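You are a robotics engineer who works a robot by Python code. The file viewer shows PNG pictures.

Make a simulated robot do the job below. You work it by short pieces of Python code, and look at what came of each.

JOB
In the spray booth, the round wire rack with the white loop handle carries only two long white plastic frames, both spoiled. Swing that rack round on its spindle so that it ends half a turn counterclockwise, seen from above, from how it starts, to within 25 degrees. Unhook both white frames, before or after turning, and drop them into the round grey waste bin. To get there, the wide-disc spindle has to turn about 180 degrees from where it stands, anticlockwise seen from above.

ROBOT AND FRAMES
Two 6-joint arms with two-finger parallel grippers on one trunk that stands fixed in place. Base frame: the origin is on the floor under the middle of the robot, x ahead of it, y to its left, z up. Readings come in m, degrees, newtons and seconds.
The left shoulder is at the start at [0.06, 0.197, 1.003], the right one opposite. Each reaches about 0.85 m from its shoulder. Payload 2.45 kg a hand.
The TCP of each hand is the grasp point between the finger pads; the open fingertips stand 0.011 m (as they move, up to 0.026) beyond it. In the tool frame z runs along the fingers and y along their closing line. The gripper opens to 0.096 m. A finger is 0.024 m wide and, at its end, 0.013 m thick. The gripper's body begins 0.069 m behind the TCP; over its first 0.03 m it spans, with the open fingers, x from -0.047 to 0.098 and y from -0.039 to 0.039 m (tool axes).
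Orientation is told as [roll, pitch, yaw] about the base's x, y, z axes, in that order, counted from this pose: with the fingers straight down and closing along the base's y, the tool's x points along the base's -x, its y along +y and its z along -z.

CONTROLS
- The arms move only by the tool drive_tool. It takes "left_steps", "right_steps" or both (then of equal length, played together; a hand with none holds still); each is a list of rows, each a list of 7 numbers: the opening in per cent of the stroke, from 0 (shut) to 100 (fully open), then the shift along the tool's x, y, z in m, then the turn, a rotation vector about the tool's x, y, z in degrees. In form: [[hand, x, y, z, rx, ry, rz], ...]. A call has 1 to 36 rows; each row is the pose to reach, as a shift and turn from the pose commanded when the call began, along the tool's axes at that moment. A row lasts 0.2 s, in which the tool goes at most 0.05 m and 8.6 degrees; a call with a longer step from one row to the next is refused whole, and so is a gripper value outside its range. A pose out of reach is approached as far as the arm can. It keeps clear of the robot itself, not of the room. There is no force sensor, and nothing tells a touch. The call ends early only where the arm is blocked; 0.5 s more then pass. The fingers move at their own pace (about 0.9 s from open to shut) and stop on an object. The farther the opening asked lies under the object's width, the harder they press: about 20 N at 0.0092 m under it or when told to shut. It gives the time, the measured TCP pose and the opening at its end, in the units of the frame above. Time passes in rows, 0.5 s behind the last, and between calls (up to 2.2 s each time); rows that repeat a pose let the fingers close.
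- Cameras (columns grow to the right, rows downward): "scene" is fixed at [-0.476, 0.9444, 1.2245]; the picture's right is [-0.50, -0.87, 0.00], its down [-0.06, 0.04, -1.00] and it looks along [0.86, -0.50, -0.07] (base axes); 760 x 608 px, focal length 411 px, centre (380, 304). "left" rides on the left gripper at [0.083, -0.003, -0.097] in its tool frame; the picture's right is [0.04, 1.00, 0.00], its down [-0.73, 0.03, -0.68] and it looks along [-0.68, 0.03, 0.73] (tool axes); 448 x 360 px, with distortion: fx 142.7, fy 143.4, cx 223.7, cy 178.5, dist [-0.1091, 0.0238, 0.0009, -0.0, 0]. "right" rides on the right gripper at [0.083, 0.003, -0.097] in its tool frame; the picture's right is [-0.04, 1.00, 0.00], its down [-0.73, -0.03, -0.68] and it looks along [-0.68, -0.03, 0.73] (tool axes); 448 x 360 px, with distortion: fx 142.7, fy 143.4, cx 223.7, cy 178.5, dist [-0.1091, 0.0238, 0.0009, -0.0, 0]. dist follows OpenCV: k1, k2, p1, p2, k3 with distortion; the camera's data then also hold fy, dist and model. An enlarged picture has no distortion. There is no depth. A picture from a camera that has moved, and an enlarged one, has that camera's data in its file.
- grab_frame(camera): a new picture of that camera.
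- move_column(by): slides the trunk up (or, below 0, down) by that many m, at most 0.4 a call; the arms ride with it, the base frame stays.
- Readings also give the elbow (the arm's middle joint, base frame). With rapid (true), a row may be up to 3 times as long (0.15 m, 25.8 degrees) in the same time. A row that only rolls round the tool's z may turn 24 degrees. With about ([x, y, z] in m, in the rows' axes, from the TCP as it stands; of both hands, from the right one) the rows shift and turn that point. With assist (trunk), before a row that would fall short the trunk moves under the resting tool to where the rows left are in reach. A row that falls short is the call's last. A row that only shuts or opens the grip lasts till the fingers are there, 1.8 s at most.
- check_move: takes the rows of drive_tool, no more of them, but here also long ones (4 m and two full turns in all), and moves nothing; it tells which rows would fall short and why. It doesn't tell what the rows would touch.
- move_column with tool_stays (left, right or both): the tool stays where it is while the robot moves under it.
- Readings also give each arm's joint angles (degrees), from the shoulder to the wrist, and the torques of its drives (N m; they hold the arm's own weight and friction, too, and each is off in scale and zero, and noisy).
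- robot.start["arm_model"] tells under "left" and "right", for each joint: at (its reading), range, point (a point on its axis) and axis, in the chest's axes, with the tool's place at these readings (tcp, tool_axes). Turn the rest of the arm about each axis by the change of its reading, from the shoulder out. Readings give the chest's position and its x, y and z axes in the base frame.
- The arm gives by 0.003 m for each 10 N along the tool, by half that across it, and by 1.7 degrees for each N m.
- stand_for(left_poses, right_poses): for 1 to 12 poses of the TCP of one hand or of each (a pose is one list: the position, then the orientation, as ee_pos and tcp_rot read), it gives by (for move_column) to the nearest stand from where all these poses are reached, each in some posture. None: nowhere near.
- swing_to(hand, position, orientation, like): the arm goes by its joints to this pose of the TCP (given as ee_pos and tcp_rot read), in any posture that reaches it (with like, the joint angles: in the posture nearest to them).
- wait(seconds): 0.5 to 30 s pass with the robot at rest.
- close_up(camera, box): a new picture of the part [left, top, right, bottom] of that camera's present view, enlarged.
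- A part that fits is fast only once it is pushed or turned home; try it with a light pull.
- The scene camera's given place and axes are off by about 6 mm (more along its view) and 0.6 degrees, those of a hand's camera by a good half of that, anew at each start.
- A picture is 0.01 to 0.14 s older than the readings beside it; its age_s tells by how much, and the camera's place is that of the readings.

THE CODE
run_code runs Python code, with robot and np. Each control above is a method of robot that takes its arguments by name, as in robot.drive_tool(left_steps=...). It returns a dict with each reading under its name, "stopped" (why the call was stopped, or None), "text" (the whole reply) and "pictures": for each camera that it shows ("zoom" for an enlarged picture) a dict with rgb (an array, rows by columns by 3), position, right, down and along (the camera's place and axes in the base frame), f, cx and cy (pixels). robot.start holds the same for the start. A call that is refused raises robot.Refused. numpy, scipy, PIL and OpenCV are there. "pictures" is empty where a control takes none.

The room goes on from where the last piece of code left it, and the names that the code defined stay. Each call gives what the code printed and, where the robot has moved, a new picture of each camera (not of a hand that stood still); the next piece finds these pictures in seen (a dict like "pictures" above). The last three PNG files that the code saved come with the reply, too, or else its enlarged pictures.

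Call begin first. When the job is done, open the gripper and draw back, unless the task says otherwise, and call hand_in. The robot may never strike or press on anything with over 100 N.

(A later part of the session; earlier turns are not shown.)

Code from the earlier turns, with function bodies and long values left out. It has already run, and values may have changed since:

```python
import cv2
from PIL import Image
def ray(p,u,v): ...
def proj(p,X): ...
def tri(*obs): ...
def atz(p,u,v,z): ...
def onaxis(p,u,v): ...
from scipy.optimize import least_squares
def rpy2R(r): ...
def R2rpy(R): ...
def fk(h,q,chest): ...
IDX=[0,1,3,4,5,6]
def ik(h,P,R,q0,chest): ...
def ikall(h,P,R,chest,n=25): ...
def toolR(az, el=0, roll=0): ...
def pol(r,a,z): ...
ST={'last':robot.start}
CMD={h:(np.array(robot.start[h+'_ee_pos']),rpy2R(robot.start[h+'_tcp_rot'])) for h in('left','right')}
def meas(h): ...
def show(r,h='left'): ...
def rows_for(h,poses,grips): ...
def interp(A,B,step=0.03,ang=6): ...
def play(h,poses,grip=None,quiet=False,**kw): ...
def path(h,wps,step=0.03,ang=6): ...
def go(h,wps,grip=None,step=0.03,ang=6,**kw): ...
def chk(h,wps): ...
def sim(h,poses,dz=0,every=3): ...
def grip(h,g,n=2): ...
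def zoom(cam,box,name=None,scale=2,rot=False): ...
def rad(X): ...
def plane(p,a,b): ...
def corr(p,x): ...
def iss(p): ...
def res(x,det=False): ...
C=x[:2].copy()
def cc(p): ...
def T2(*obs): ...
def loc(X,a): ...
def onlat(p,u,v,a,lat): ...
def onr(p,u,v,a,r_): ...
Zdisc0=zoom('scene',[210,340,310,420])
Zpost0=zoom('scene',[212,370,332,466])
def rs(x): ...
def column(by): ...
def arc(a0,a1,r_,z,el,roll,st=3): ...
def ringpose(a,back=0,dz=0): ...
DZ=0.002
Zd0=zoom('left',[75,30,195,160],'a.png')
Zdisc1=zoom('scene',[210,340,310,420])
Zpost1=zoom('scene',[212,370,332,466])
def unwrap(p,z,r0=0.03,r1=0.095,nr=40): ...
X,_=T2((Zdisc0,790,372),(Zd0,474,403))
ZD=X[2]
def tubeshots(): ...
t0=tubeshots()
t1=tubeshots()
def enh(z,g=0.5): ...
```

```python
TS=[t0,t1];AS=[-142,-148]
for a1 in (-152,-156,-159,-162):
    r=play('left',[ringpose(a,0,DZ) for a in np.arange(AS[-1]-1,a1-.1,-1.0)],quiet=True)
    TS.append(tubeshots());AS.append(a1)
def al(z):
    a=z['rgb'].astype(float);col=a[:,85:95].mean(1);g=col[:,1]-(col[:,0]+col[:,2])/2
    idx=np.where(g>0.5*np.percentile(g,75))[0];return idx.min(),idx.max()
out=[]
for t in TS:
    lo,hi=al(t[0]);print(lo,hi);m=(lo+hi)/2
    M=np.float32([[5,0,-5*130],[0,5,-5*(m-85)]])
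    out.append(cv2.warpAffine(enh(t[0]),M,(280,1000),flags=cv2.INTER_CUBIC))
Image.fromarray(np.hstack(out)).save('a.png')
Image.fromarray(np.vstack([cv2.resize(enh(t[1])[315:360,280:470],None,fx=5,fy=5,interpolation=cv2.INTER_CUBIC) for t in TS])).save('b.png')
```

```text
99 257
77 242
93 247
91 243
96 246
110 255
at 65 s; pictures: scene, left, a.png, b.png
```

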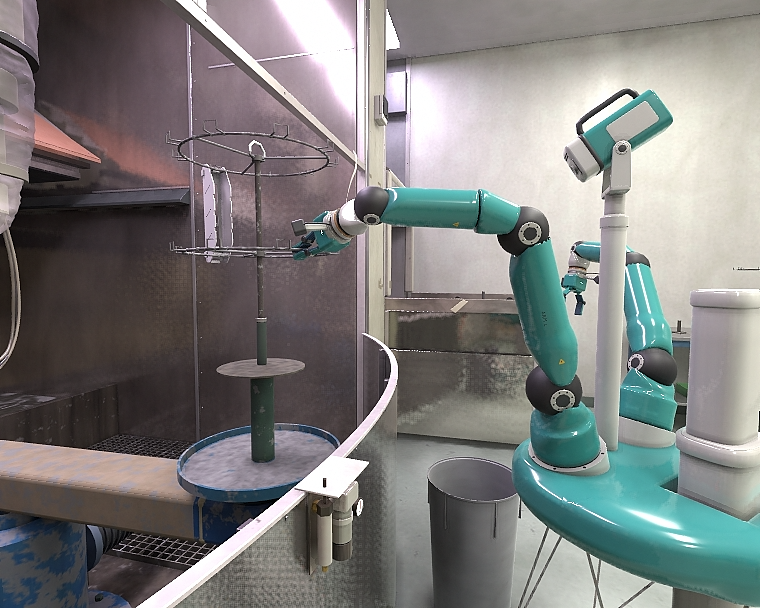

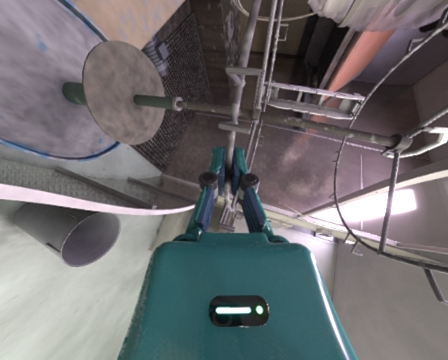

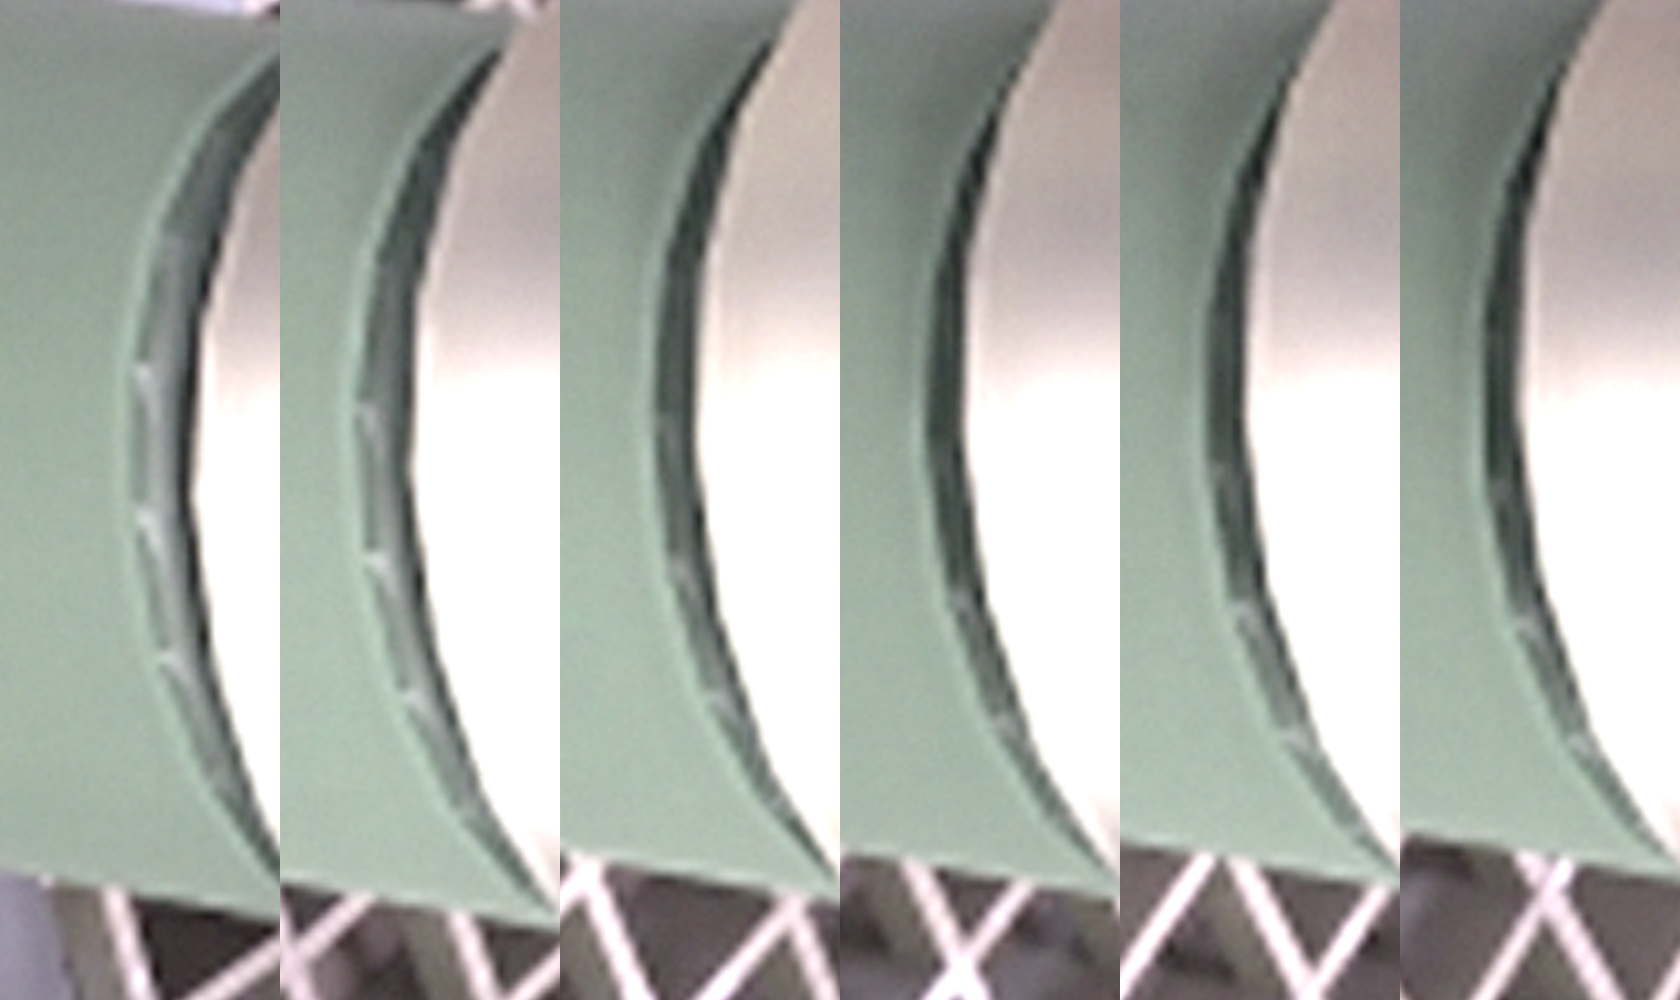

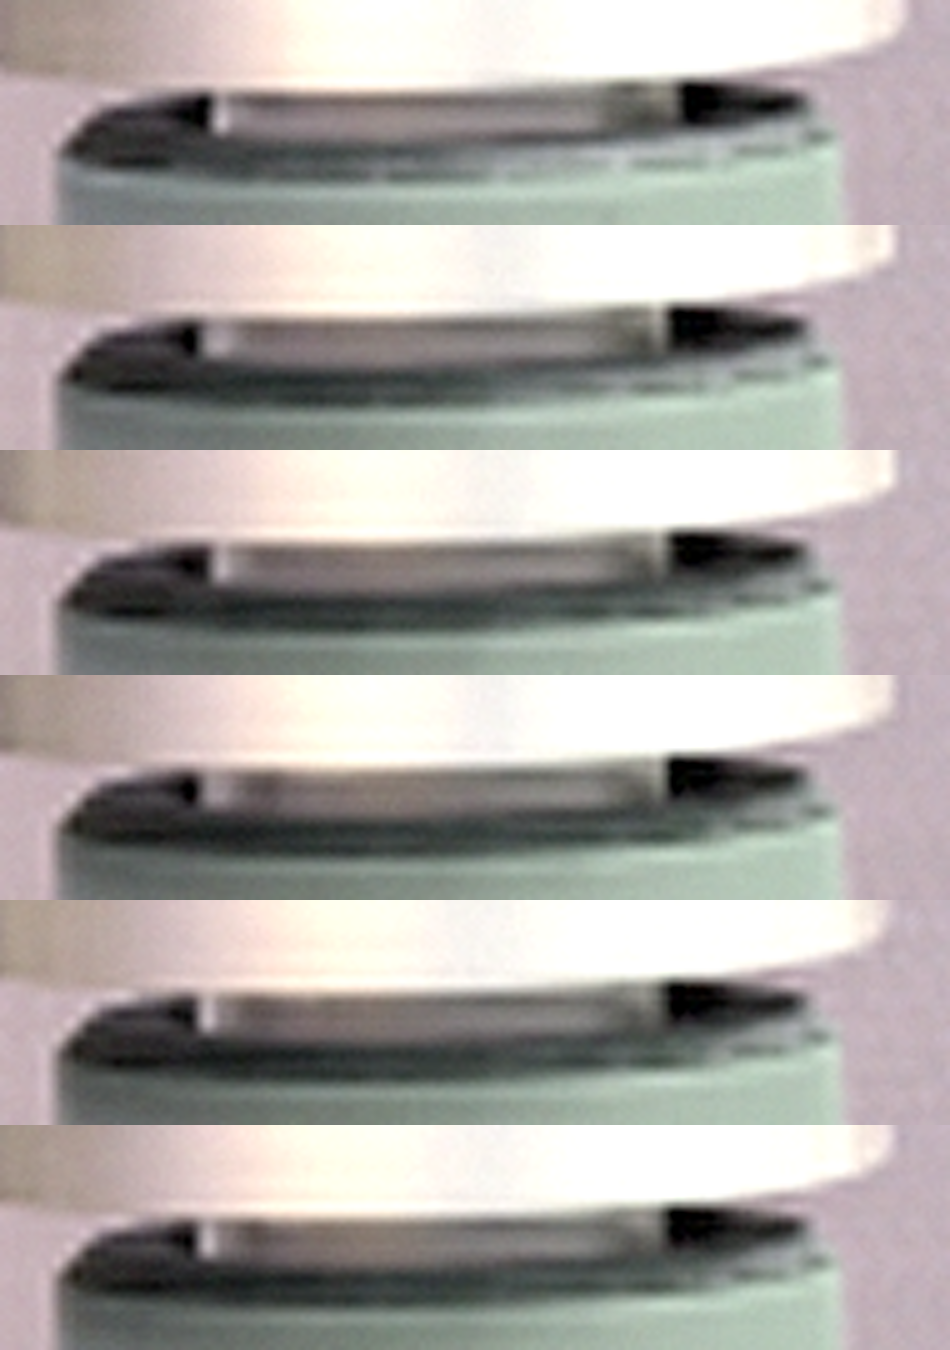

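```python
r=grip('left',55,3)
r=go('left',[ringpose(-162,0.10)],step=0.02)
Zd2=zoom('left',[70,20,210,150],'a.png')
obs=[(cc(Zd0),[(166,250),(185,150),(240,82),(320,58),(420,82),(520,160),(600,290),(630,470),(590,580),(480,634),(400,620),(310,568),(240,490),(190,390)]),
     (cc(Zdisc0),[(100,456),(1443,380),(700,557),(900,279),(300,355),(1300,322),(300,535),(1200,492)])]
def rs(x):
    return [np.linalg.norm(atz(p,u/2,v/2,x[2])[:2]-x[:2])-x[3] for p,uv in obs for u,v in uv]
s=least_squares(rs,[.567,.669,1.0,.107]);DISC=s.x;print(DISC,np.round(s.fun,3))
ch=np.array(ST['last']['chest position'])
for dz in (0,0.08,-0.1):
    for roll in (90,-90):
      print(dz,roll)
      for q0 in ikall('left',pol(.097,-137,1.0),toolR(43,0,roll),ch+[0,0,dz],8):
       for sg in (-1,1):
        q=q0;out=[]
        for a in np.arange(-137,-137+sg*51,sg*5):
            q,e=ik('left',pol(.097,a,1.0),toolR(a+180,0,roll),q,ch+[0,0,dz])
            if (a+137)%15==0: out.append((int(a),q[IDX].round(0).astype(int).tolist(),round(float(e),2)))
        print('   ',out)
```

```text
t 66.2 stop None pos [0.4018, 0.6153, 1.2881] rot [69.9, 0.0, -72.0] w 0.0528 
 q [55.5, -7.1, 0.0, 77.7, 46.9, 45.0, -154.6] tq [-1.37, -11.43, 0.16, -7.04, 0.72, -0.61, 0.01] elb [0.0585, 0.3067, 1.3196] chest [0.0016, 0.0003, 0.9994]
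 err [-0.0003 -0.0004 -0.0021] 0.1
t 68.2 stop None pos [0.3104, 0.5873, 1.3219] rot [69.9, 0.0, -72.0] w 0.0528 
 q [73.0, -17.3, 0.0, 81.9, 57.4, 61.4, -161.0] tq [-0.52, -9.19, 0.32, -7.29, 1.04, -0.43, 0.03] elb [0.0423, 0.2502, 1.3335] chest [0.0016, 0.0003, 0.9994]
 err [-0.0023  0.0006 -0.0005] 0.1
[0.5667 0.6695 1.0006 0.1068] [ 0.     0.     0.    -0.    -0.     0.     0.     0.002  0.002  0.001
  0.001  0.002  0.002  0.001  0.001  0.001  0.001  0.002 -0.003 -0.007
 -0.001 -0.004]
0 90
    [(-137, [41, 23, 120, 0, -67, -105], 0.0), (-152, [53, 22, 115, -30, -62, -88], 0.0), (-167, [63, 26, 102, -59, -63, -67], 0.0), (-182, [68, 35, 81, -81, -71, -47], 0.0)]
    [(-137, [41, 23, 120, 0, -67, -105], 0.0), (-122, [29, 28, 115, 27, -74, -117], 0.0), (-107, [21, 37, 102, 48, -82, -127], 0.0), (-92, [16, 47, 81, 63, -89, -139], 0.0)]
0 -90
    [(-137, [41, 23, 120, 0, -67, 75], 0.0), (-152, [53, 22, 116, -30, -62, 92], 0.0), (-167, [62, 26, 102, -59, -63, 113], 0.0), (-182, [68, 35, 81, -81, -71, 133], 0.0)]
    [(-137, [41, 23, 120, 0, -67, 75], 0.0), (-122, [29, 28, 115, 27, -74, 63], 0.0), (-107, [21, 37, 102, 48, -82, 53], 0.0), (-92, [16, 47, 81, 63, -89, 41], 0.0)]
0.08 90
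    [(-137, [44, 36, 118, -3, -77, -104], 0.0), (-152, [56, 34, 114, -31, -71, -92], 0.0), (-167, [64, 37, 100, -57, -69, -75], 0.0), (-182, [69, 44, 79, -80, -73, -55], 0.0)]
    [(-137, [44, 36, 118, -3, -77, -104], 0.0), (-122, [33, 40, 114, 23, -83, -111], 0.0), (-107, [24, 47, 100, 45, -86, -120], 0.0), (-92, [19, 57, 79, 61, -90, -132], 0.0)]
0.08 -90
    [(-137, [44, 36, 118, -3, -77, 76], 0.0), (-152, [56, 34, 114, -31, -71, 88], 0.0), (-167, [64, 37, 100, -57, -69, 105], 0.0), (-182, [69, 44, 79, -80, -73, 125], 0.0)]
    [(-137, [44, 36, 118, -3, -77, 76], 0.0), (-122, [33, 40, 113, 23, -83, 69], 0.0), (-107, [24, 47, 100, 45, -86, 60], 0.0), (-92, [19, 57, 79, 61, -90, 48], 0.0)]
-0.1 90
    [(-137, [37, 10, 117, 5, -51, -109], 0.0), (-152, [50, 9, 113, -33, -47, -80], 0.0), (-167, [60, 15, 99, -65, -55, -53], 0.0), (-182, [66, 25, 78, -86, -68, -34], 0.0)]
    [(-137, [37, 10, 117, 5, -51, -109], 0.0), (-122, [25, 16, 113, 34, -63, -128], 0.0), (-107, [17, 26, 99, 53, -76, -140], 0.0), (-92, [13, 38, 78, 66, -86, -151], 0.0)]
-0.1 -90
    [(-137, [37, 10, 117, 5, -51, 71], 0.0), (-152, [50, 9, 113, -33, -47, 100], 0.0), (-167, [60, 15, 99, -65, -55, 126], 0.0), (-182, [66, 25, 78, -85, -68, 146], 0.0)]
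    [(-137, [37, 10, 117, 5, -51, 71], 0.0), (-122, [25, 16, 113, 34, -63, 52], 0.0), (-107, [17, 26, 99, 53, -76, 40], 0.0), (-92, [13, 38, 78, 66, -86, 29], 0.0)]
at 68 s; pictures: scene, left, a.png
```

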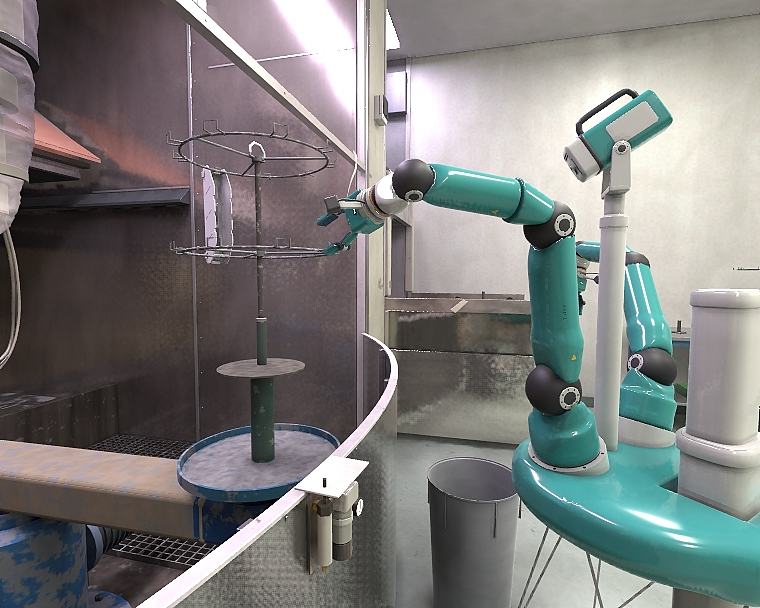

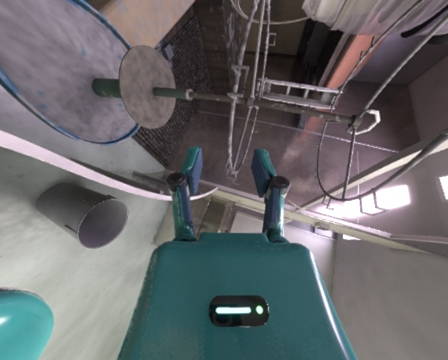

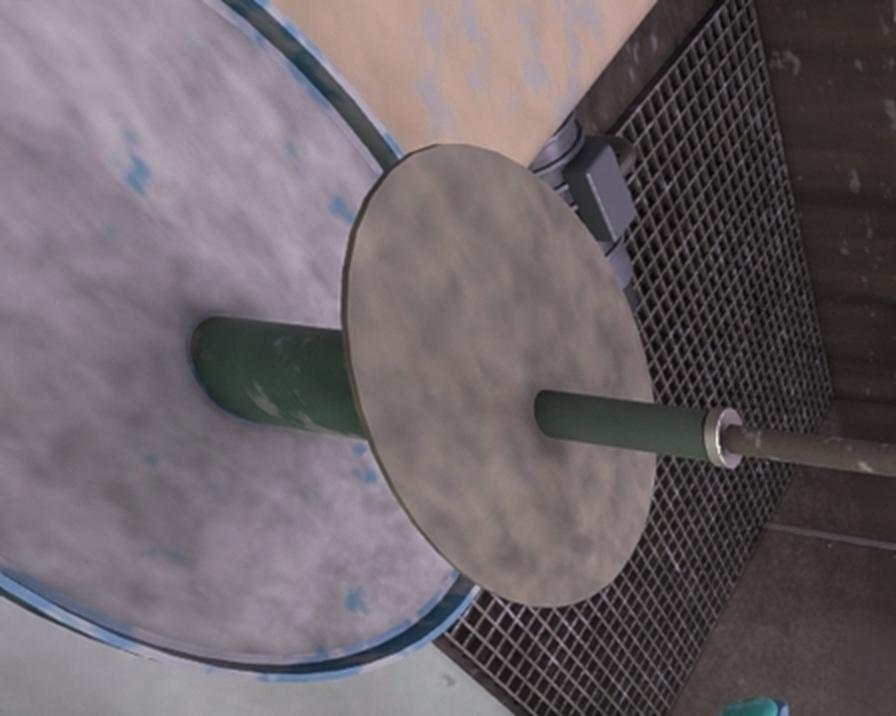

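```python
ch=np.array(ST['last']['chest position'])
qa=np.array([36,-34,0,108,0,20,-105.]);qb=np.array([38,-22,0,128,0,-28,-105.])
for t in np.linspace(0,1,5):
    P,R,_=fk('left',qa+(qb-qa)*t,ch);print(P,rad(P),R[:,2],R[:,1])
Pa,Ra,_=fk('left',qa,ch);Pb,Rb,_=fk('left',qb,ch)
W=[ringpose(a,0.10+0.004*i) for i,a in enumerate(np.arange(-160,-147,2))]+[(Pa,Ra)]
sim('left',path('left',W),every=2)
```

```text
[0.326  0.5137 1.3059] (np.float64(0.2873), np.float64(-147.17)) [ 0.8072  0.5269 -0.2662] [0.2061 0.171  0.9635]
[0.348  0.5273 1.2854] (np.float64(0.2614), np.float64(-147.07)) [ 0.8039  0.5588 -0.2035] [0.1534 0.1358 0.9788]
[0.3648 0.537  1.2639] (np.float64(0.242), np.float64(-146.85)) [ 0.7967  0.5879 -0.1399] [0.1014 0.0982 0.99  ]
[0.3763 0.5429 1.242 ] (np.float64(0.2292), np.float64(-146.5)) [ 0.7856  0.6141 -0.0756] [0.0503 0.0583 0.997 ]
[0.3826 0.5451 1.2206] (np.float64(0.2227), np.float64(-146.06)) [ 0.7707  0.6371 -0.0108] [0.0005 0.0163 0.9999]
0 [0.316 0.578 1.322] [  69.  -20.    0.   85.   54.   56. -158.] 0.0 elb [0.03 0.24 1.33]
2 [0.316 0.557 1.325] [  62.  -25.    0.   90.   46.   48. -150.] 0.0 elb [0.01 0.22 1.33]
4 [0.318 0.537 1.328] [  51.  -29.    0.   94.   29.   38. -135.] 0.0 elb [-0.02  0.21  1.33]
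6 [0.321 0.516 1.331] [  34.  -32.    0.   98.   -4.   33. -103.] 0.0 elb [-0.06  0.23  1.31]
7 [0.326 0.514 1.306] [  36.  -34.    0.  108.    0.   20. -105.] 0.0 elb [-0.07  0.21  1.31]
at 68 s; pictures: none, as the robot has not moved
```

```python
qa=np.array([8,-25,0,120,0,18,-85.]);qb=np.array([8,-22,0,132,0,-22,-85.])
for t in np.linspace(0,1,3):
    P,R,_=fk('left',qa+(qb-qa)*t,ch);print(P,rad(P),R[:,2],R[:,1])
Pa,Ra,_=fk('left',qa,ch);Pb,Rb,_=fk('left',qb,ch)
W=[ringpose(a,0.10+0.004*i) for i,a in enumerate(np.arange(-160,-145,2))]+[(pol(0.31,-138,1.33),toolR(33,-28,90)),(Pa,Ra)]
pp=path('left',W,step=0.025,ang=4);sim('left',pp,every=2);print([rad(p)[0] for p,_ in pp])
```

```text
[0.4391 0.3305 1.2107] (np.float64(0.3624), np.float64(-110.73)) [ 0.9118 -0.0136 -0.4105] [0.3729 0.4465 0.8134]
[0.4601 0.3371 1.2204] (np.float64(0.3492), np.float64(-107.9)) [ 0.9738  0.0661 -0.2176] [0.1671 0.4408 0.8819]
[0.466  0.3426 1.2328] (np.float64(0.3422), np.float64(-107.23)) [ 0.9897  0.1427 -0.0144] [-0.0471  0.418   0.9072]
0 [0.316 0.578 1.322] [  69.  -20.    0.   85.   54.   56. -158.] 0.0 elb [0.03 0.24 1.33]
2 [0.316 0.557 1.325] [  62.  -25.    0.   90.   46.   48. -150.] 0.0 elb [0.01 0.22 1.33]
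4 [0.318 0.537 1.328] [  51.  -29.    0.   94.   29.   38. -135.] 0.0 elb [-0.02  0.21  1.33]
6 [0.321 0.516 1.331] [  34.  -32.    0.   98.   -4.   33. -103.] 0.0 elb [-0.06  0.23  1.31]
8 [0.328 0.491 1.331] [ 15. -32.   0.  98. -36.  42. -74.] 0.0 elb [-0.08  0.27  1.3 ]
10 [0.337 0.462 1.33 ] [ -0. -29.   0.  95. -48.  56. -63.] 0.0 elb [-0.07  0.3   1.29]
12 [0.36  0.433 1.303] [  1. -30.   0. 101. -41.  49. -62.] 0.0 elb [-0.07  0.3   1.29]
14 [0.382 0.404 1.277] [  3. -30.   0. 107. -34.  40. -62.] 0.0 elb [-0.07  0.3   1.29]
16 [0.405 0.374 1.25 ] [  5. -29.   0. 112. -25.  31. -66.] 0.0 elb [-0.07  0.29  1.3 ]
18 [0.428 0.345 1.224] [  7. -27.   0. 118. -11.  22. -76.] 0.0 elb [-0.06  0.29  1.3 ]
19 [0.439 0.33  1.211] [  8. -25.   0. 120.  -0.  18. -85.] 0.0 elb [-0.05  0.29  1.31]
[np.float64(0.2678), np.float64(0.2716), np.float64(0.2753), np.float64(0.2791), np.float64(0.2828), np.float64(0.2866), np.float64(0.2903), np.float64(0.2941), np.float64(0.2987), np.float64(0.3041), np.float64(0.31), np.float64(0.3119), np.float64(0.3149), np.float64(0.3189), np.float64(0.3239), np.float64(0.3299), np.float64(0.3368), np.float64(0.3446), np.float64(0.3531), np.float64(0.3624)]
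at 68 s; pictures: none, as the robot has not moved
```

```python
r=play('left',pp)
def swing(h,P,R,like):
    r=robot.swing_to(hand=h,position=[float(v) for v in P],orientation=[float(v) for v in R2rpy(R)],like=[float(v) for v in like]);ST['last']=r;CMD[h]=(P,R);show(r,h);print(meas(h)[0]-P);return r
r=swing('left',Pb,Rb,qb)
CD=DISC[:2].copy();ZDm=0.999
def discpose(a,r_=0.097,z=None):
    return (np.array([CD[0]+r_*np.cos(np.radians(a)),CD[1]+r_*np.sin(np.radians(a)),ZDm if z is None else z]),toolR(a+180,0,90))
W=[discpose(-125,0.28,1.10),discpose(-137,0.19,1.02)]+[discpose(a,0.17) for a in np.arange(-141,-168,-4)]
pp=path('left',W,step=0.025,ang=4);sim('left',pp+[discpose(-165)],every=2);print([float(rad(p)[0]) for p,_ in pp])
```

```text
t 72.9 stop None pos [0.4379, 0.3306, 1.2093] rot [63.4, -24.4, -79.3] w 0.0528 
 q [8.3, -25.3, 0.0, 120.2, 1.3, 17.9, -86.2] tq [-1.09, -2.81, 0.44, -7.61, -0.18, -1.14, 0.1] elb [-0.0501, 0.2896, 1.3054] chest [0.0016, 0.0003, 0.9994]
 err [-0.0012  0.0001 -0.0014] 0.21
t 74.3 stop None pos [0.4657, 0.3422, 1.2321] rot [89.2, -24.9, -81.6] w 0.0528 
 q [8.0, -22.1, 0.0, 131.8, -0.4, -21.9, -84.7] tq [-0.7, -3.69, 0.11, -7.29, -0.49, -1.47, 0.07] elb [-0.0301, 0.2967, 1.3079] chest [0.0016, 0.0003, 0.9994]
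[-0.0003 -0.0004 -0.0007]
0 [0.462 0.35  1.223] [  7. -22.   0. 134.  10. -25. -96.] 0.0 elb [-0.03  0.3   1.31]
2 [0.453 0.363 1.204] [   6.  -21.    0.  137.   24.  -32. -111.] 0.0 elb [-0.03  0.3   1.31]
4 [0.445 0.377 1.185] [   5.  -20.    0.  140.   31.  -41. -119.] 0.0 elb [-0.02  0.3   1.31]
6 [0.436 0.391 1.166] [   4.  -17.    0.  143.   36.  -50. -124.] 0.0 elb [-0.    0.31  1.31]
8 [0.428 0.405 1.147] [   4.  -13.    0.  145.   39.  -60. -126.] 0.0 elb [0.02 0.31 1.32]
10 [0.419 0.419 1.128] [   4.   -9.    0.  147.   42.  -70. -126.] 0.0 elb [0.05 0.31 1.32]
12 [0.41  0.433 1.109] [   5.   -3.    0.  147.   44.  -79. -126.] 0.006 elb [0.08 0.31 1.32]
13 [0.406 0.44  1.1  ] [   6.    0.    0.  147.   46.  -83. -126.] 0.007 elb [0.1  0.32 1.31]
14 [0.41  0.457 1.087] [  12.    1.    0.  147.   38.  -81. -122.] 0.012 elb [0.1  0.32 1.31]
15 [0.413 0.473 1.073] [  19.    3.    0.  147.   30.  -79. -118.] 0.005 elb [0.11 0.33 1.31]
16 [0.417 0.49  1.06 ] [  25.    5.    0.  146.   22.  -78. -114.] 0.0 elb [0.12 0.34 1.3 ]
18 [0.424 0.523 1.033] [  36.    9.    0.  143.    8.  -77. -108.] 0.0 elb [0.13 0.36 1.29]
20 [0.431 0.551 1.01 ] [  44.   14.    0.  138.   -4.  -76. -103.] 0.0 elb [0.15 0.38 1.27]
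22 [0.427 0.572 0.999] [ 52.  16.   0. 134. -19. -73. -97.] 0.0 elb [0.14 0.4  1.26]
24 [0.415 0.592 0.999] [ 61.  16.   0. 129. -37. -70. -88.] 0.0 elb [0.12 0.41 1.26]
26 [0.406 0.614 0.999] [ 67.  18.   0. 121. -53. -70. -77.] 0.0 elb [0.11 0.42 1.25]
28 [0.473 0.644 0.999] [ 62.  25.   0. 105. -56. -63. -70.] 0.0 elb [0.14 0.44 1.22]
[0.3369, 0.3317, 0.3266, 0.3216, 0.3168, 0.3121, 0.3075, 0.3031, 0.2989, 0.2948, 0.2909, 0.2872, 0.2837, 0.2803, 0.2647, 0.2493, 0.2341, 0.2192, 0.2046, 0.1904, 0.1804, 0.1705, 0.1705, 0.1705, 0.1706, 0.1706, 0.1706, 0.1706]
at 74 s; pictures: scene, left
```

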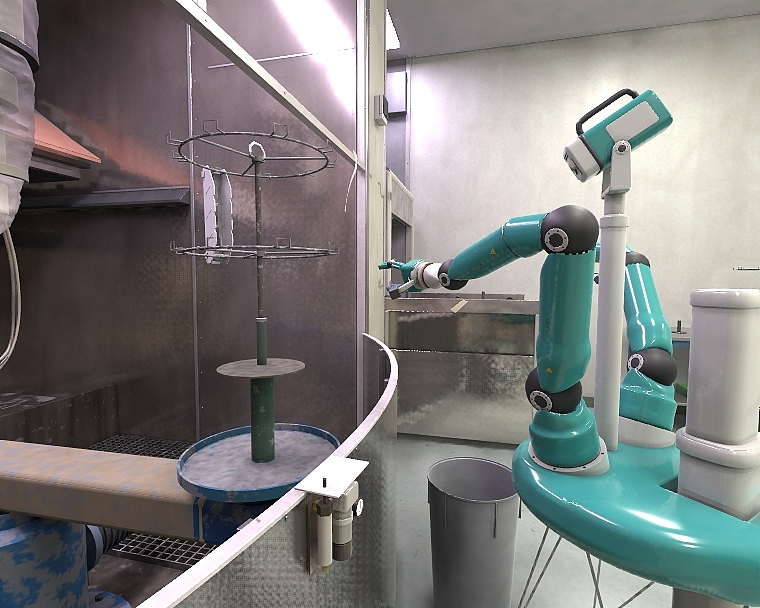

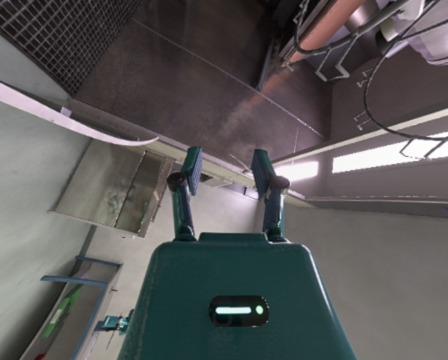

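```python
W=[(np.array([0.50,0.42,1.09]),toolR(38,-8,90)),discpose(-122,0.17,1.005)]+[discpose(a,0.155) for a in np.arange(-126,-171,-4)]
pp=path('left',W,step=0.025,ang=4.1);sim('left',pp+[discpose(-170)],every=3);print([float(rad(p)[0]) for p,_ in pp])
rr=robot.check_move(left_steps=rows_for('left',pp+[discpose(-170)],[55]*(len(pp)+1)));print(rr['text'])
if 'every row' in rr['text']:
    r=play('left',pp)
    Zk=zoom('scene',[210,320,350,432],'a.png')
```

```text
0 [0.469 0.35  1.219] [  8. -21.   0. 133.   8. -24. -94.] 0.0 elb [-0.02  0.3   1.31]
3 [0.48  0.374 1.176] [   8.  -15.    0.  135.   22.  -34. -113.] 0.0 elb [0.01 0.31 1.32]
6 [0.49  0.397 1.133] [   8.   -7.    0.  136.   30.  -47. -123.] 0.0 elb [0.06 0.31 1.32]
9 [0.5  0.42 1.09] [   9.    3.    0.  135.   35.  -59. -128.] 0.0 elb [0.11 0.32 1.31]
12 [0.488 0.473 1.047] [  17.   13.    0.  135.   32.  -73. -120.] 0.0 elb [0.17 0.34 1.29]
15 [0.477 0.525 1.005] [  24.   24.    0.  130.   31.  -85. -115.] 0.0 elb [0.21 0.36 1.25]
18 [0.459 0.558 0.999] [  38.   20.    0.  133.    6.  -77. -107.] 0.0 elb [0.18 0.39 1.26]
21 [0.438 0.583 0.999] [ 52.  17.   0. 131. -20. -71. -96.] 0.0 elb [0.14 0.4  1.26]
24 [0.423 0.611 0.999] [ 63.  18.   0. 122. -46. -68. -81.] 0.0 elb [0.12 0.42 1.25]
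27 [0.414 0.643 0.999] [ 71.  23.   0. 107. -68. -71. -64.] 0.0 elb [0.12 0.44 1.22]
28 [0.471 0.653 0.999] [ 64.  27.   0.  99. -64. -64. -63.] 0.0 elb [0.14 0.45 1.21]
[0.3338, 0.3254, 0.317, 0.3086, 0.3002, 0.2918, 0.2835, 0.2751, 0.2667, 0.2584, 0.2426, 0.2271, 0.2121, 0.1975, 0.1835, 0.1703, 0.1553, 0.1554, 0.1554, 0.1555, 0.1555, 0.1555, 0.1555, 0.1556, 0.1556, 0.1556, 0.1556, 0.1556]
every row is in reach
t 80.4 stop None pos [0.4126, 0.6422, 0.9989] rot [90.0, 0.1, -80.2] w 0.0528 
 q [70.7, 22.9, 0.0, 106.8, -68.2, -70.7, -64.3] tq [-2.45, -16.58, 0.41, -4.49, 0.5, -1.24, 0.02] elb [0.1134, 0.4444, 1.2268] chest [0.0017, 0.0002, 0.9994]
 err [-0.0015 -0.0004 -0.0001] 0.22
at 80 s; pictures: scene, left, a.png
```

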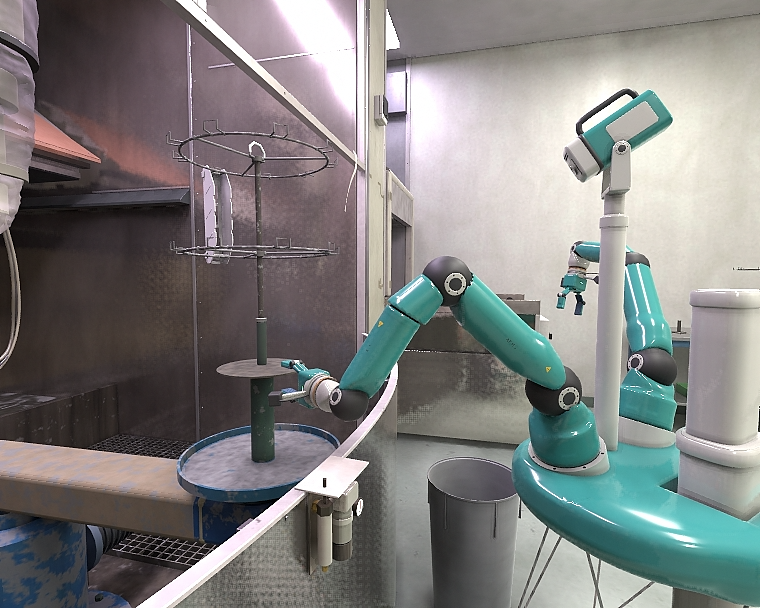

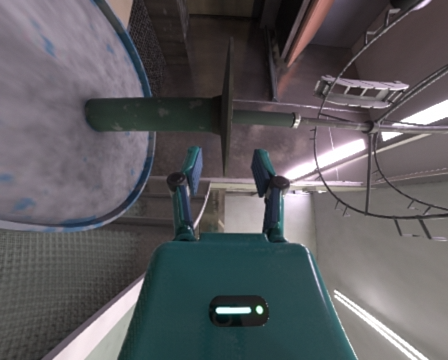

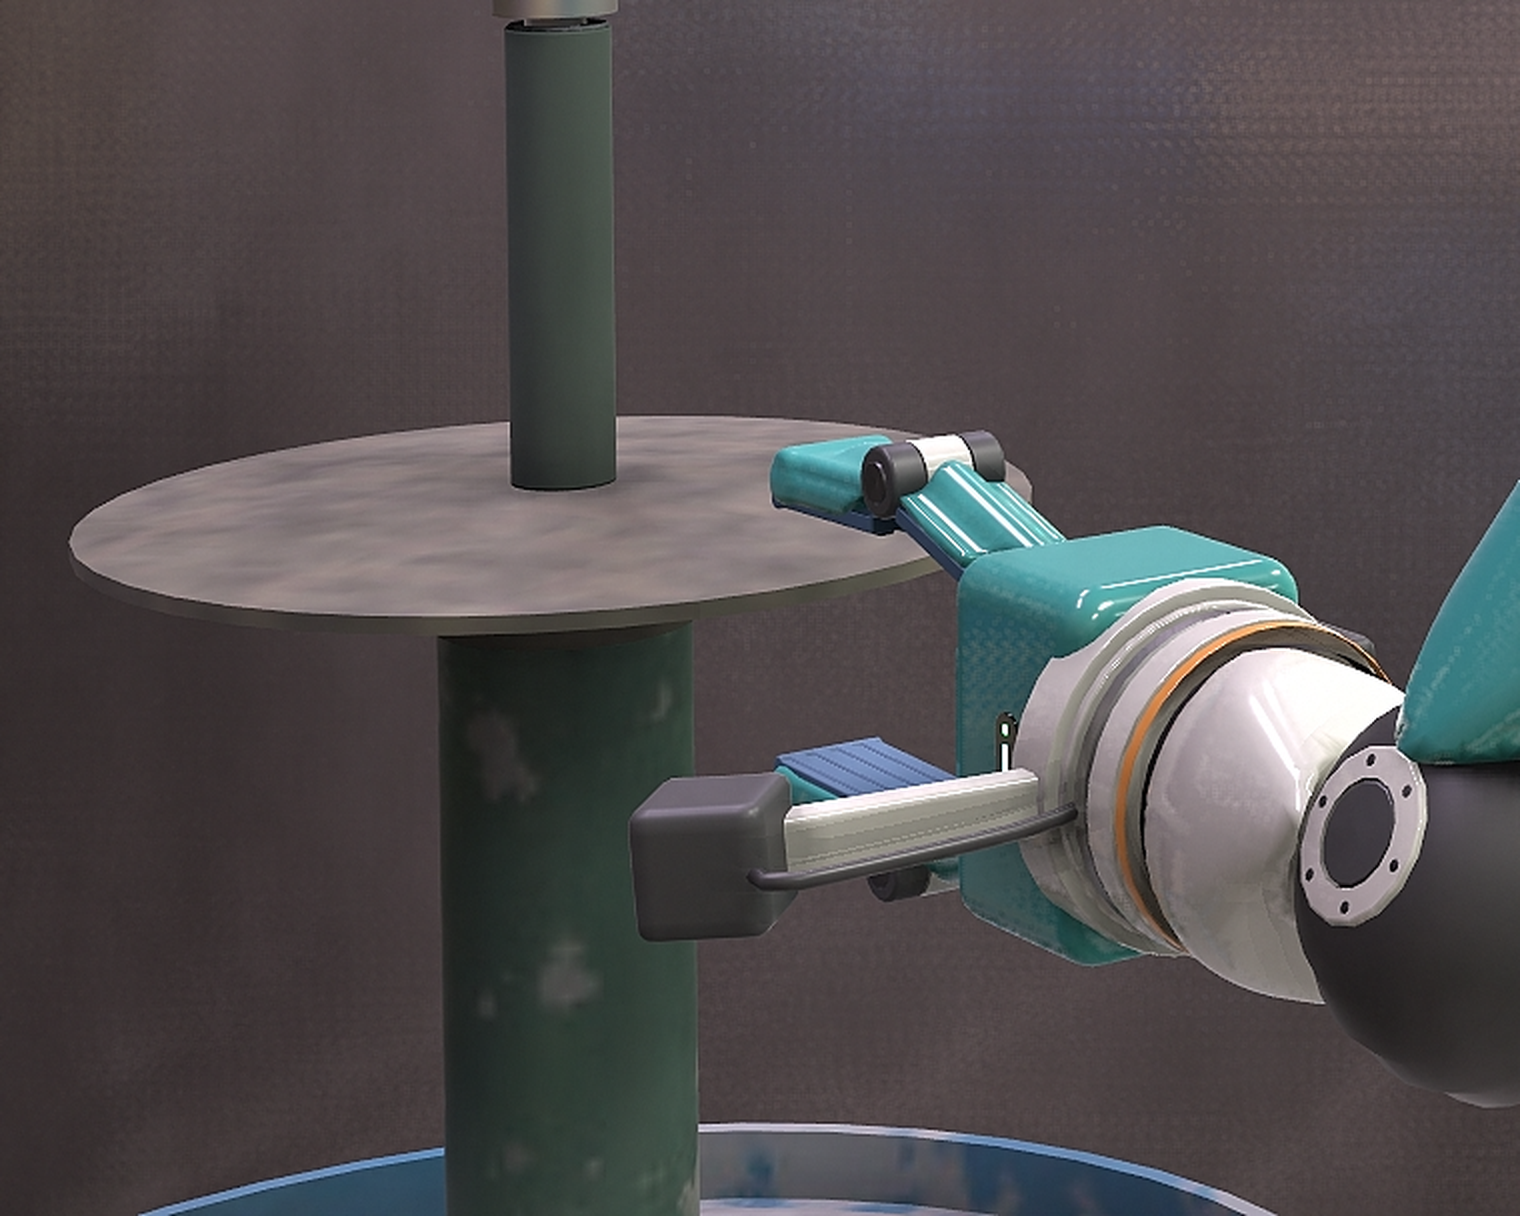

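```python
RD=0.100
r=go('left',[discpose(-170,RD)],step=0.012,quiet=True)
r=grip('left',16,3)
Zk=zoom('left',[190,125,270,205],'a.png')
```

```text
t 82.9 stop None pos [0.4682, 0.6501, 0.9978] rot [90.0, 0.2, -80.2] w 0.0157 
 q [64.2, 26.8, 0.0, 99.4, -64.7, -64.6, -63.0] tq [-2.77, -17.26, 0.52, -5.26, 0.39, -1.34, 0.06] elb [0.1383, 0.447, 1.2084] chest [0.0017, 0.0003, 0.9994]
 err [-0.     -0.002  -0.0012] 0.28
at 83 s; pictures: scene, left, a.png
```

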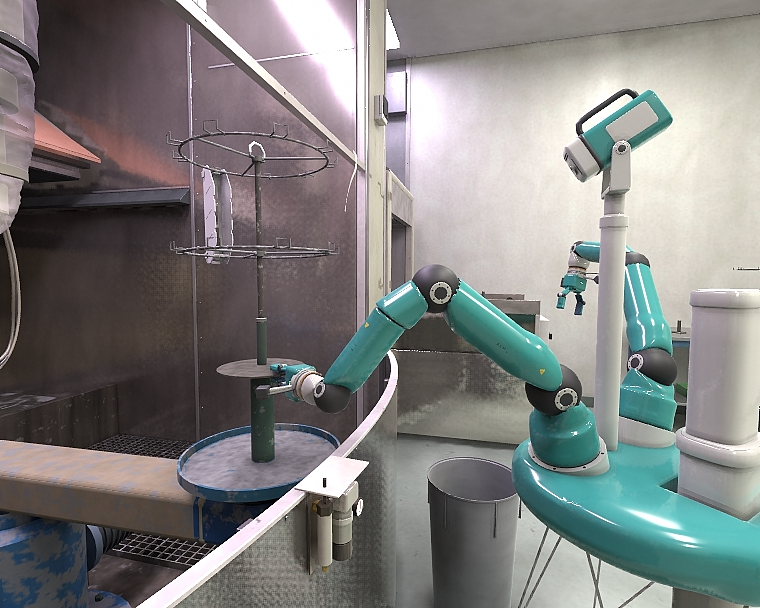

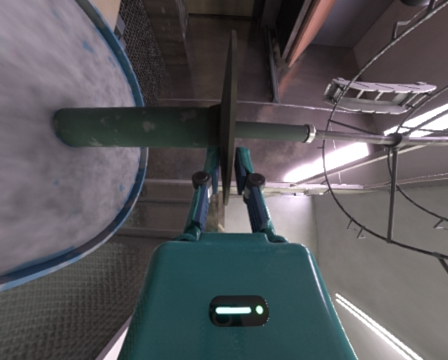

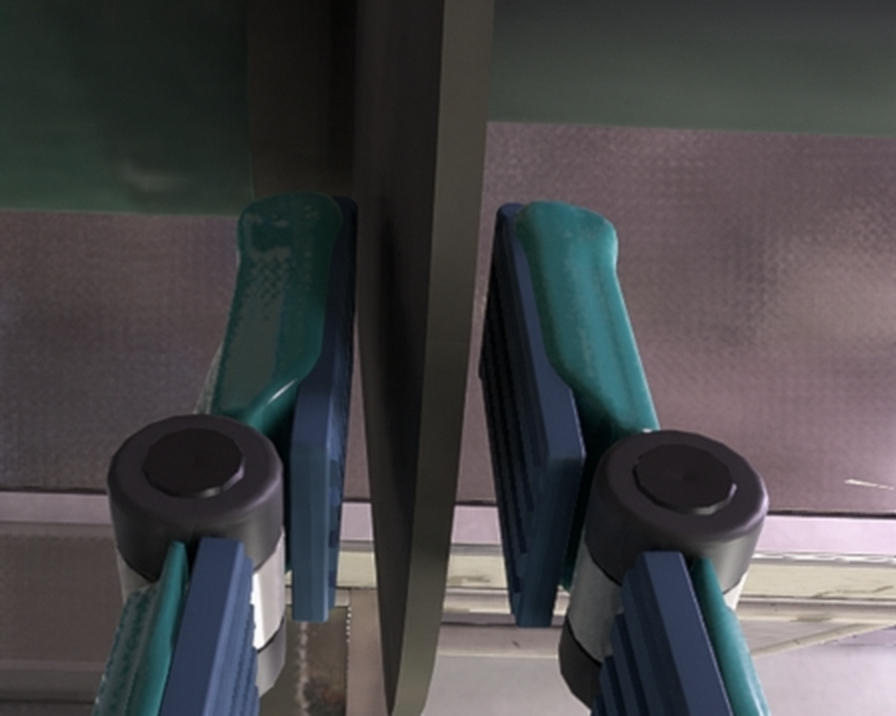

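```python
r=grip('left',0,3)
def shots(): return zoom('scene',[210,340,310,420]),zoom('scene',[150,100,380,284])
s0=shots()
r=play('left',[discpose(a,RD) for a in np.arange(-169.5,-165.9,0.5)])
s1=shots()
Image.fromarray(np.vstack([np.hstack([s0[0]['rgb'],s1[0]['rgb']]),np.hstack([s0[1]['rgb'],s1[1]['rgb']])])).save('c.png')
```

```text
t 84.1 stop None pos [0.4688, 0.6501, 0.9979] rot [90.1, 0.2, -80.2] w 0.0105 
 q [64.2, 26.9, 0.0, 99.2, -64.7, -64.6, -63.0] tq [-2.17, -15.55, 0.46, -4.12, 0.08, -0.87, 0.05] elb [0.1383, 0.447, 1.2084] chest [0.0016, 0.0002, 0.9994]
 err [ 0.0006 -0.002  -0.0011] 0.3
t 86.0 stop None pos [0.4693, 0.6462, 0.9991] rot [90.2, 0.0, -76.0] w 0.0105 
 q [62.4, 25.3, 0.0, 104.0, -57.7, -63.4, -68.5] tq [-2.84, -14.4, 0.42, -3.99, -0.5, -1.06, 0.13] elb [0.1443, 0.4435, 1.2162] chest [0.0016, 0.0002, 0.9994]
 err [-0.0004  0.0009  0.0001] 0.2
at 86 s; pictures: scene, left, c.png
```

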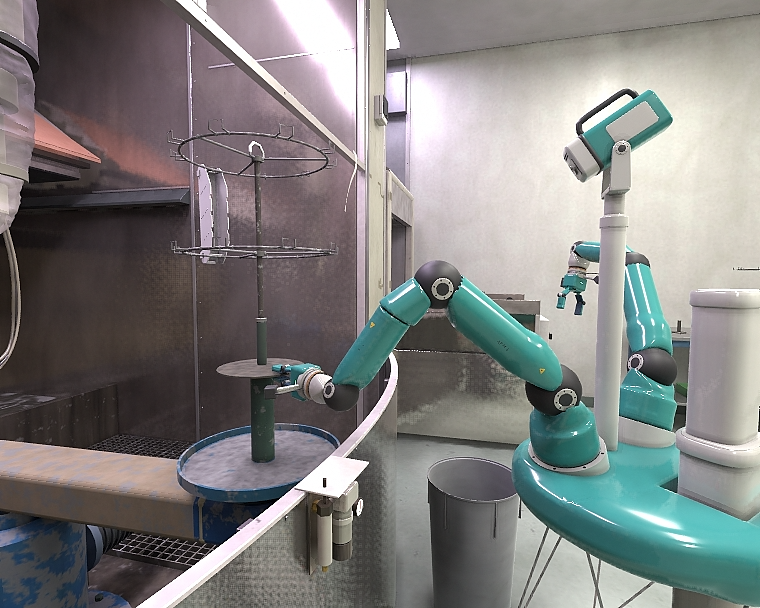

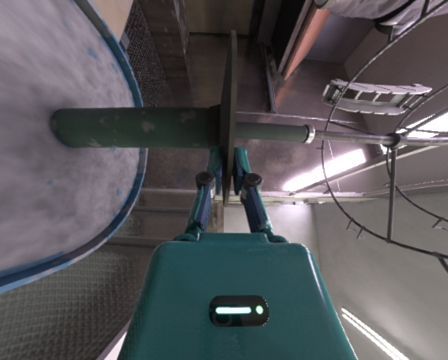

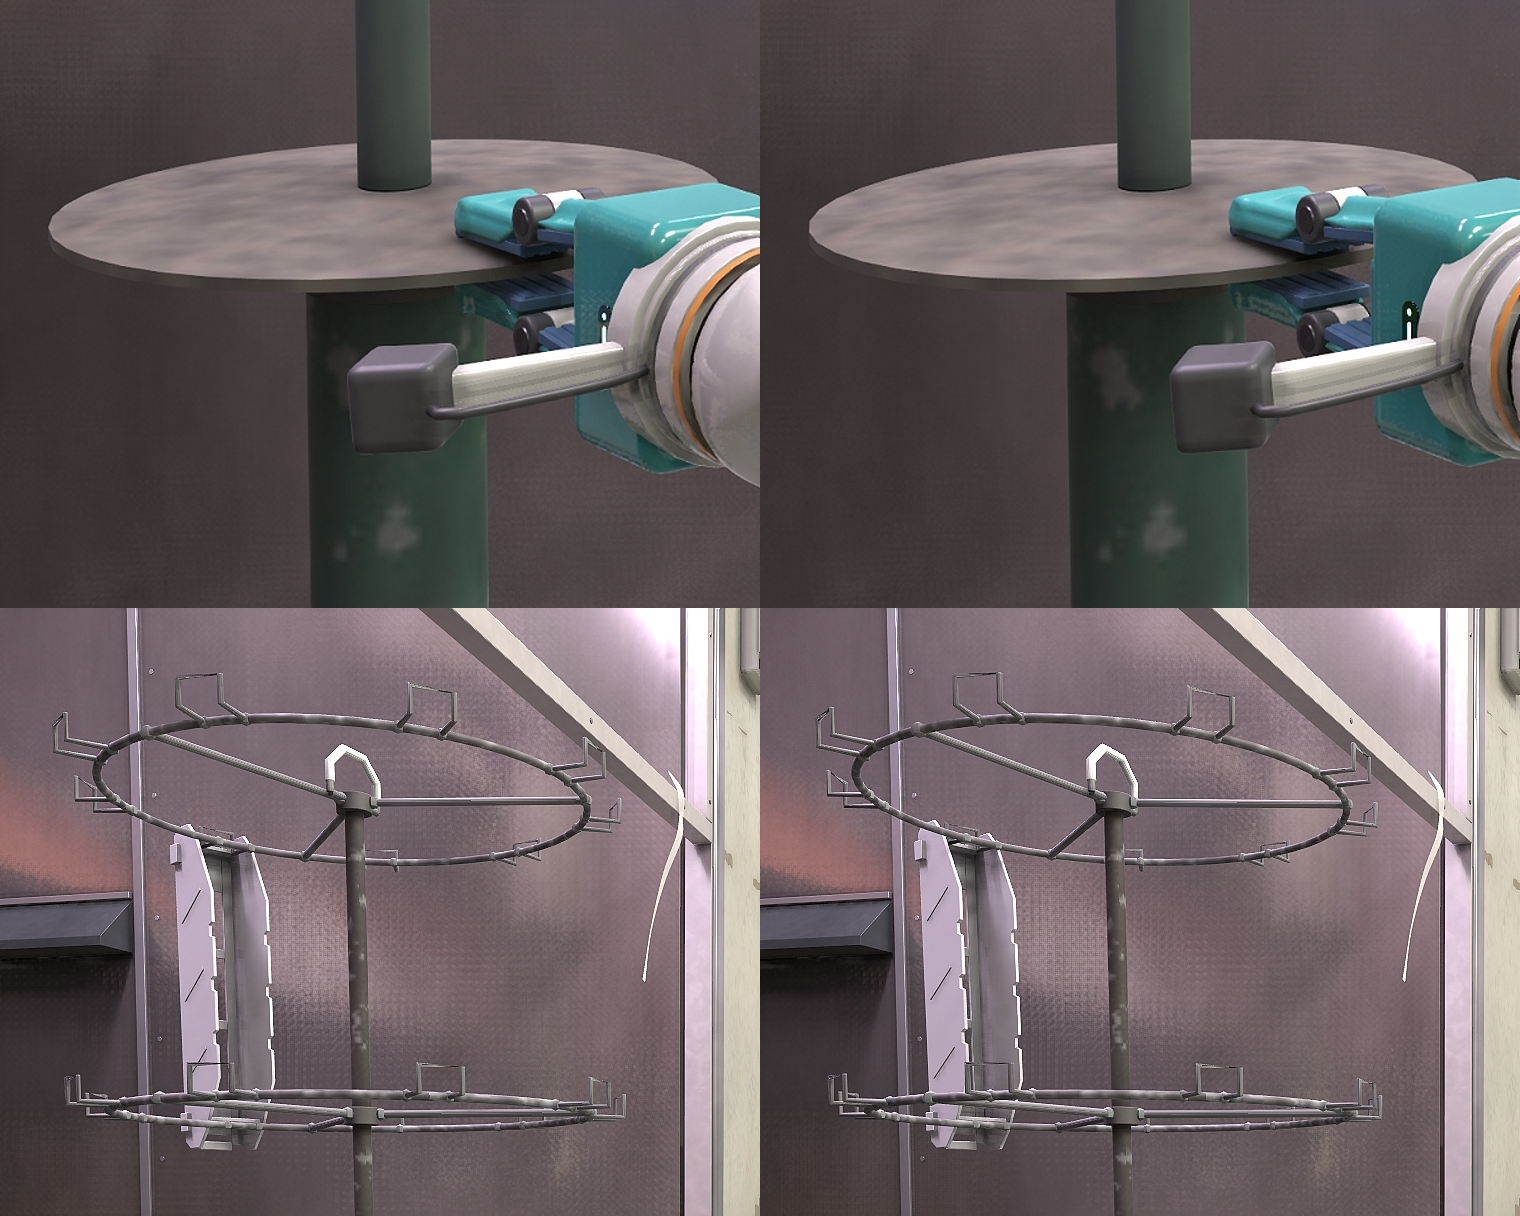

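```python
def smooth(a0,a1,n):
    t=np.arange(1,n+1)/n;return a0+(a1-a0)*(1-np.cos(np.pi*t))/2
r=play('left',[discpose(a,RD) for a in smooth(-166,-110,34)])
s2=shots()
Image.fromarray(np.hstack([s2[0]['rgb'],s2[1]['rgb']])).save('c.png')
```

```text
t 93.1 stop None pos [0.5308, 0.5763, 0.9991] rot [90.0, 0.2, -20.0] w 0.0105 
 q [22.1, 34.3, 0.0, 106.4, 44.3, -80.7, -125.2] tq [-6.31, -13.09, 0.31, -3.47, -0.91, -0.47, 0.03] elb [0.2598, 0.3627, 1.2144] chest [0.0015, 0.0004, 0.9994]
 err [-0.0017  0.0008  0.0001] 0.2
at 93 s; pictures: scene, left, c.png
```

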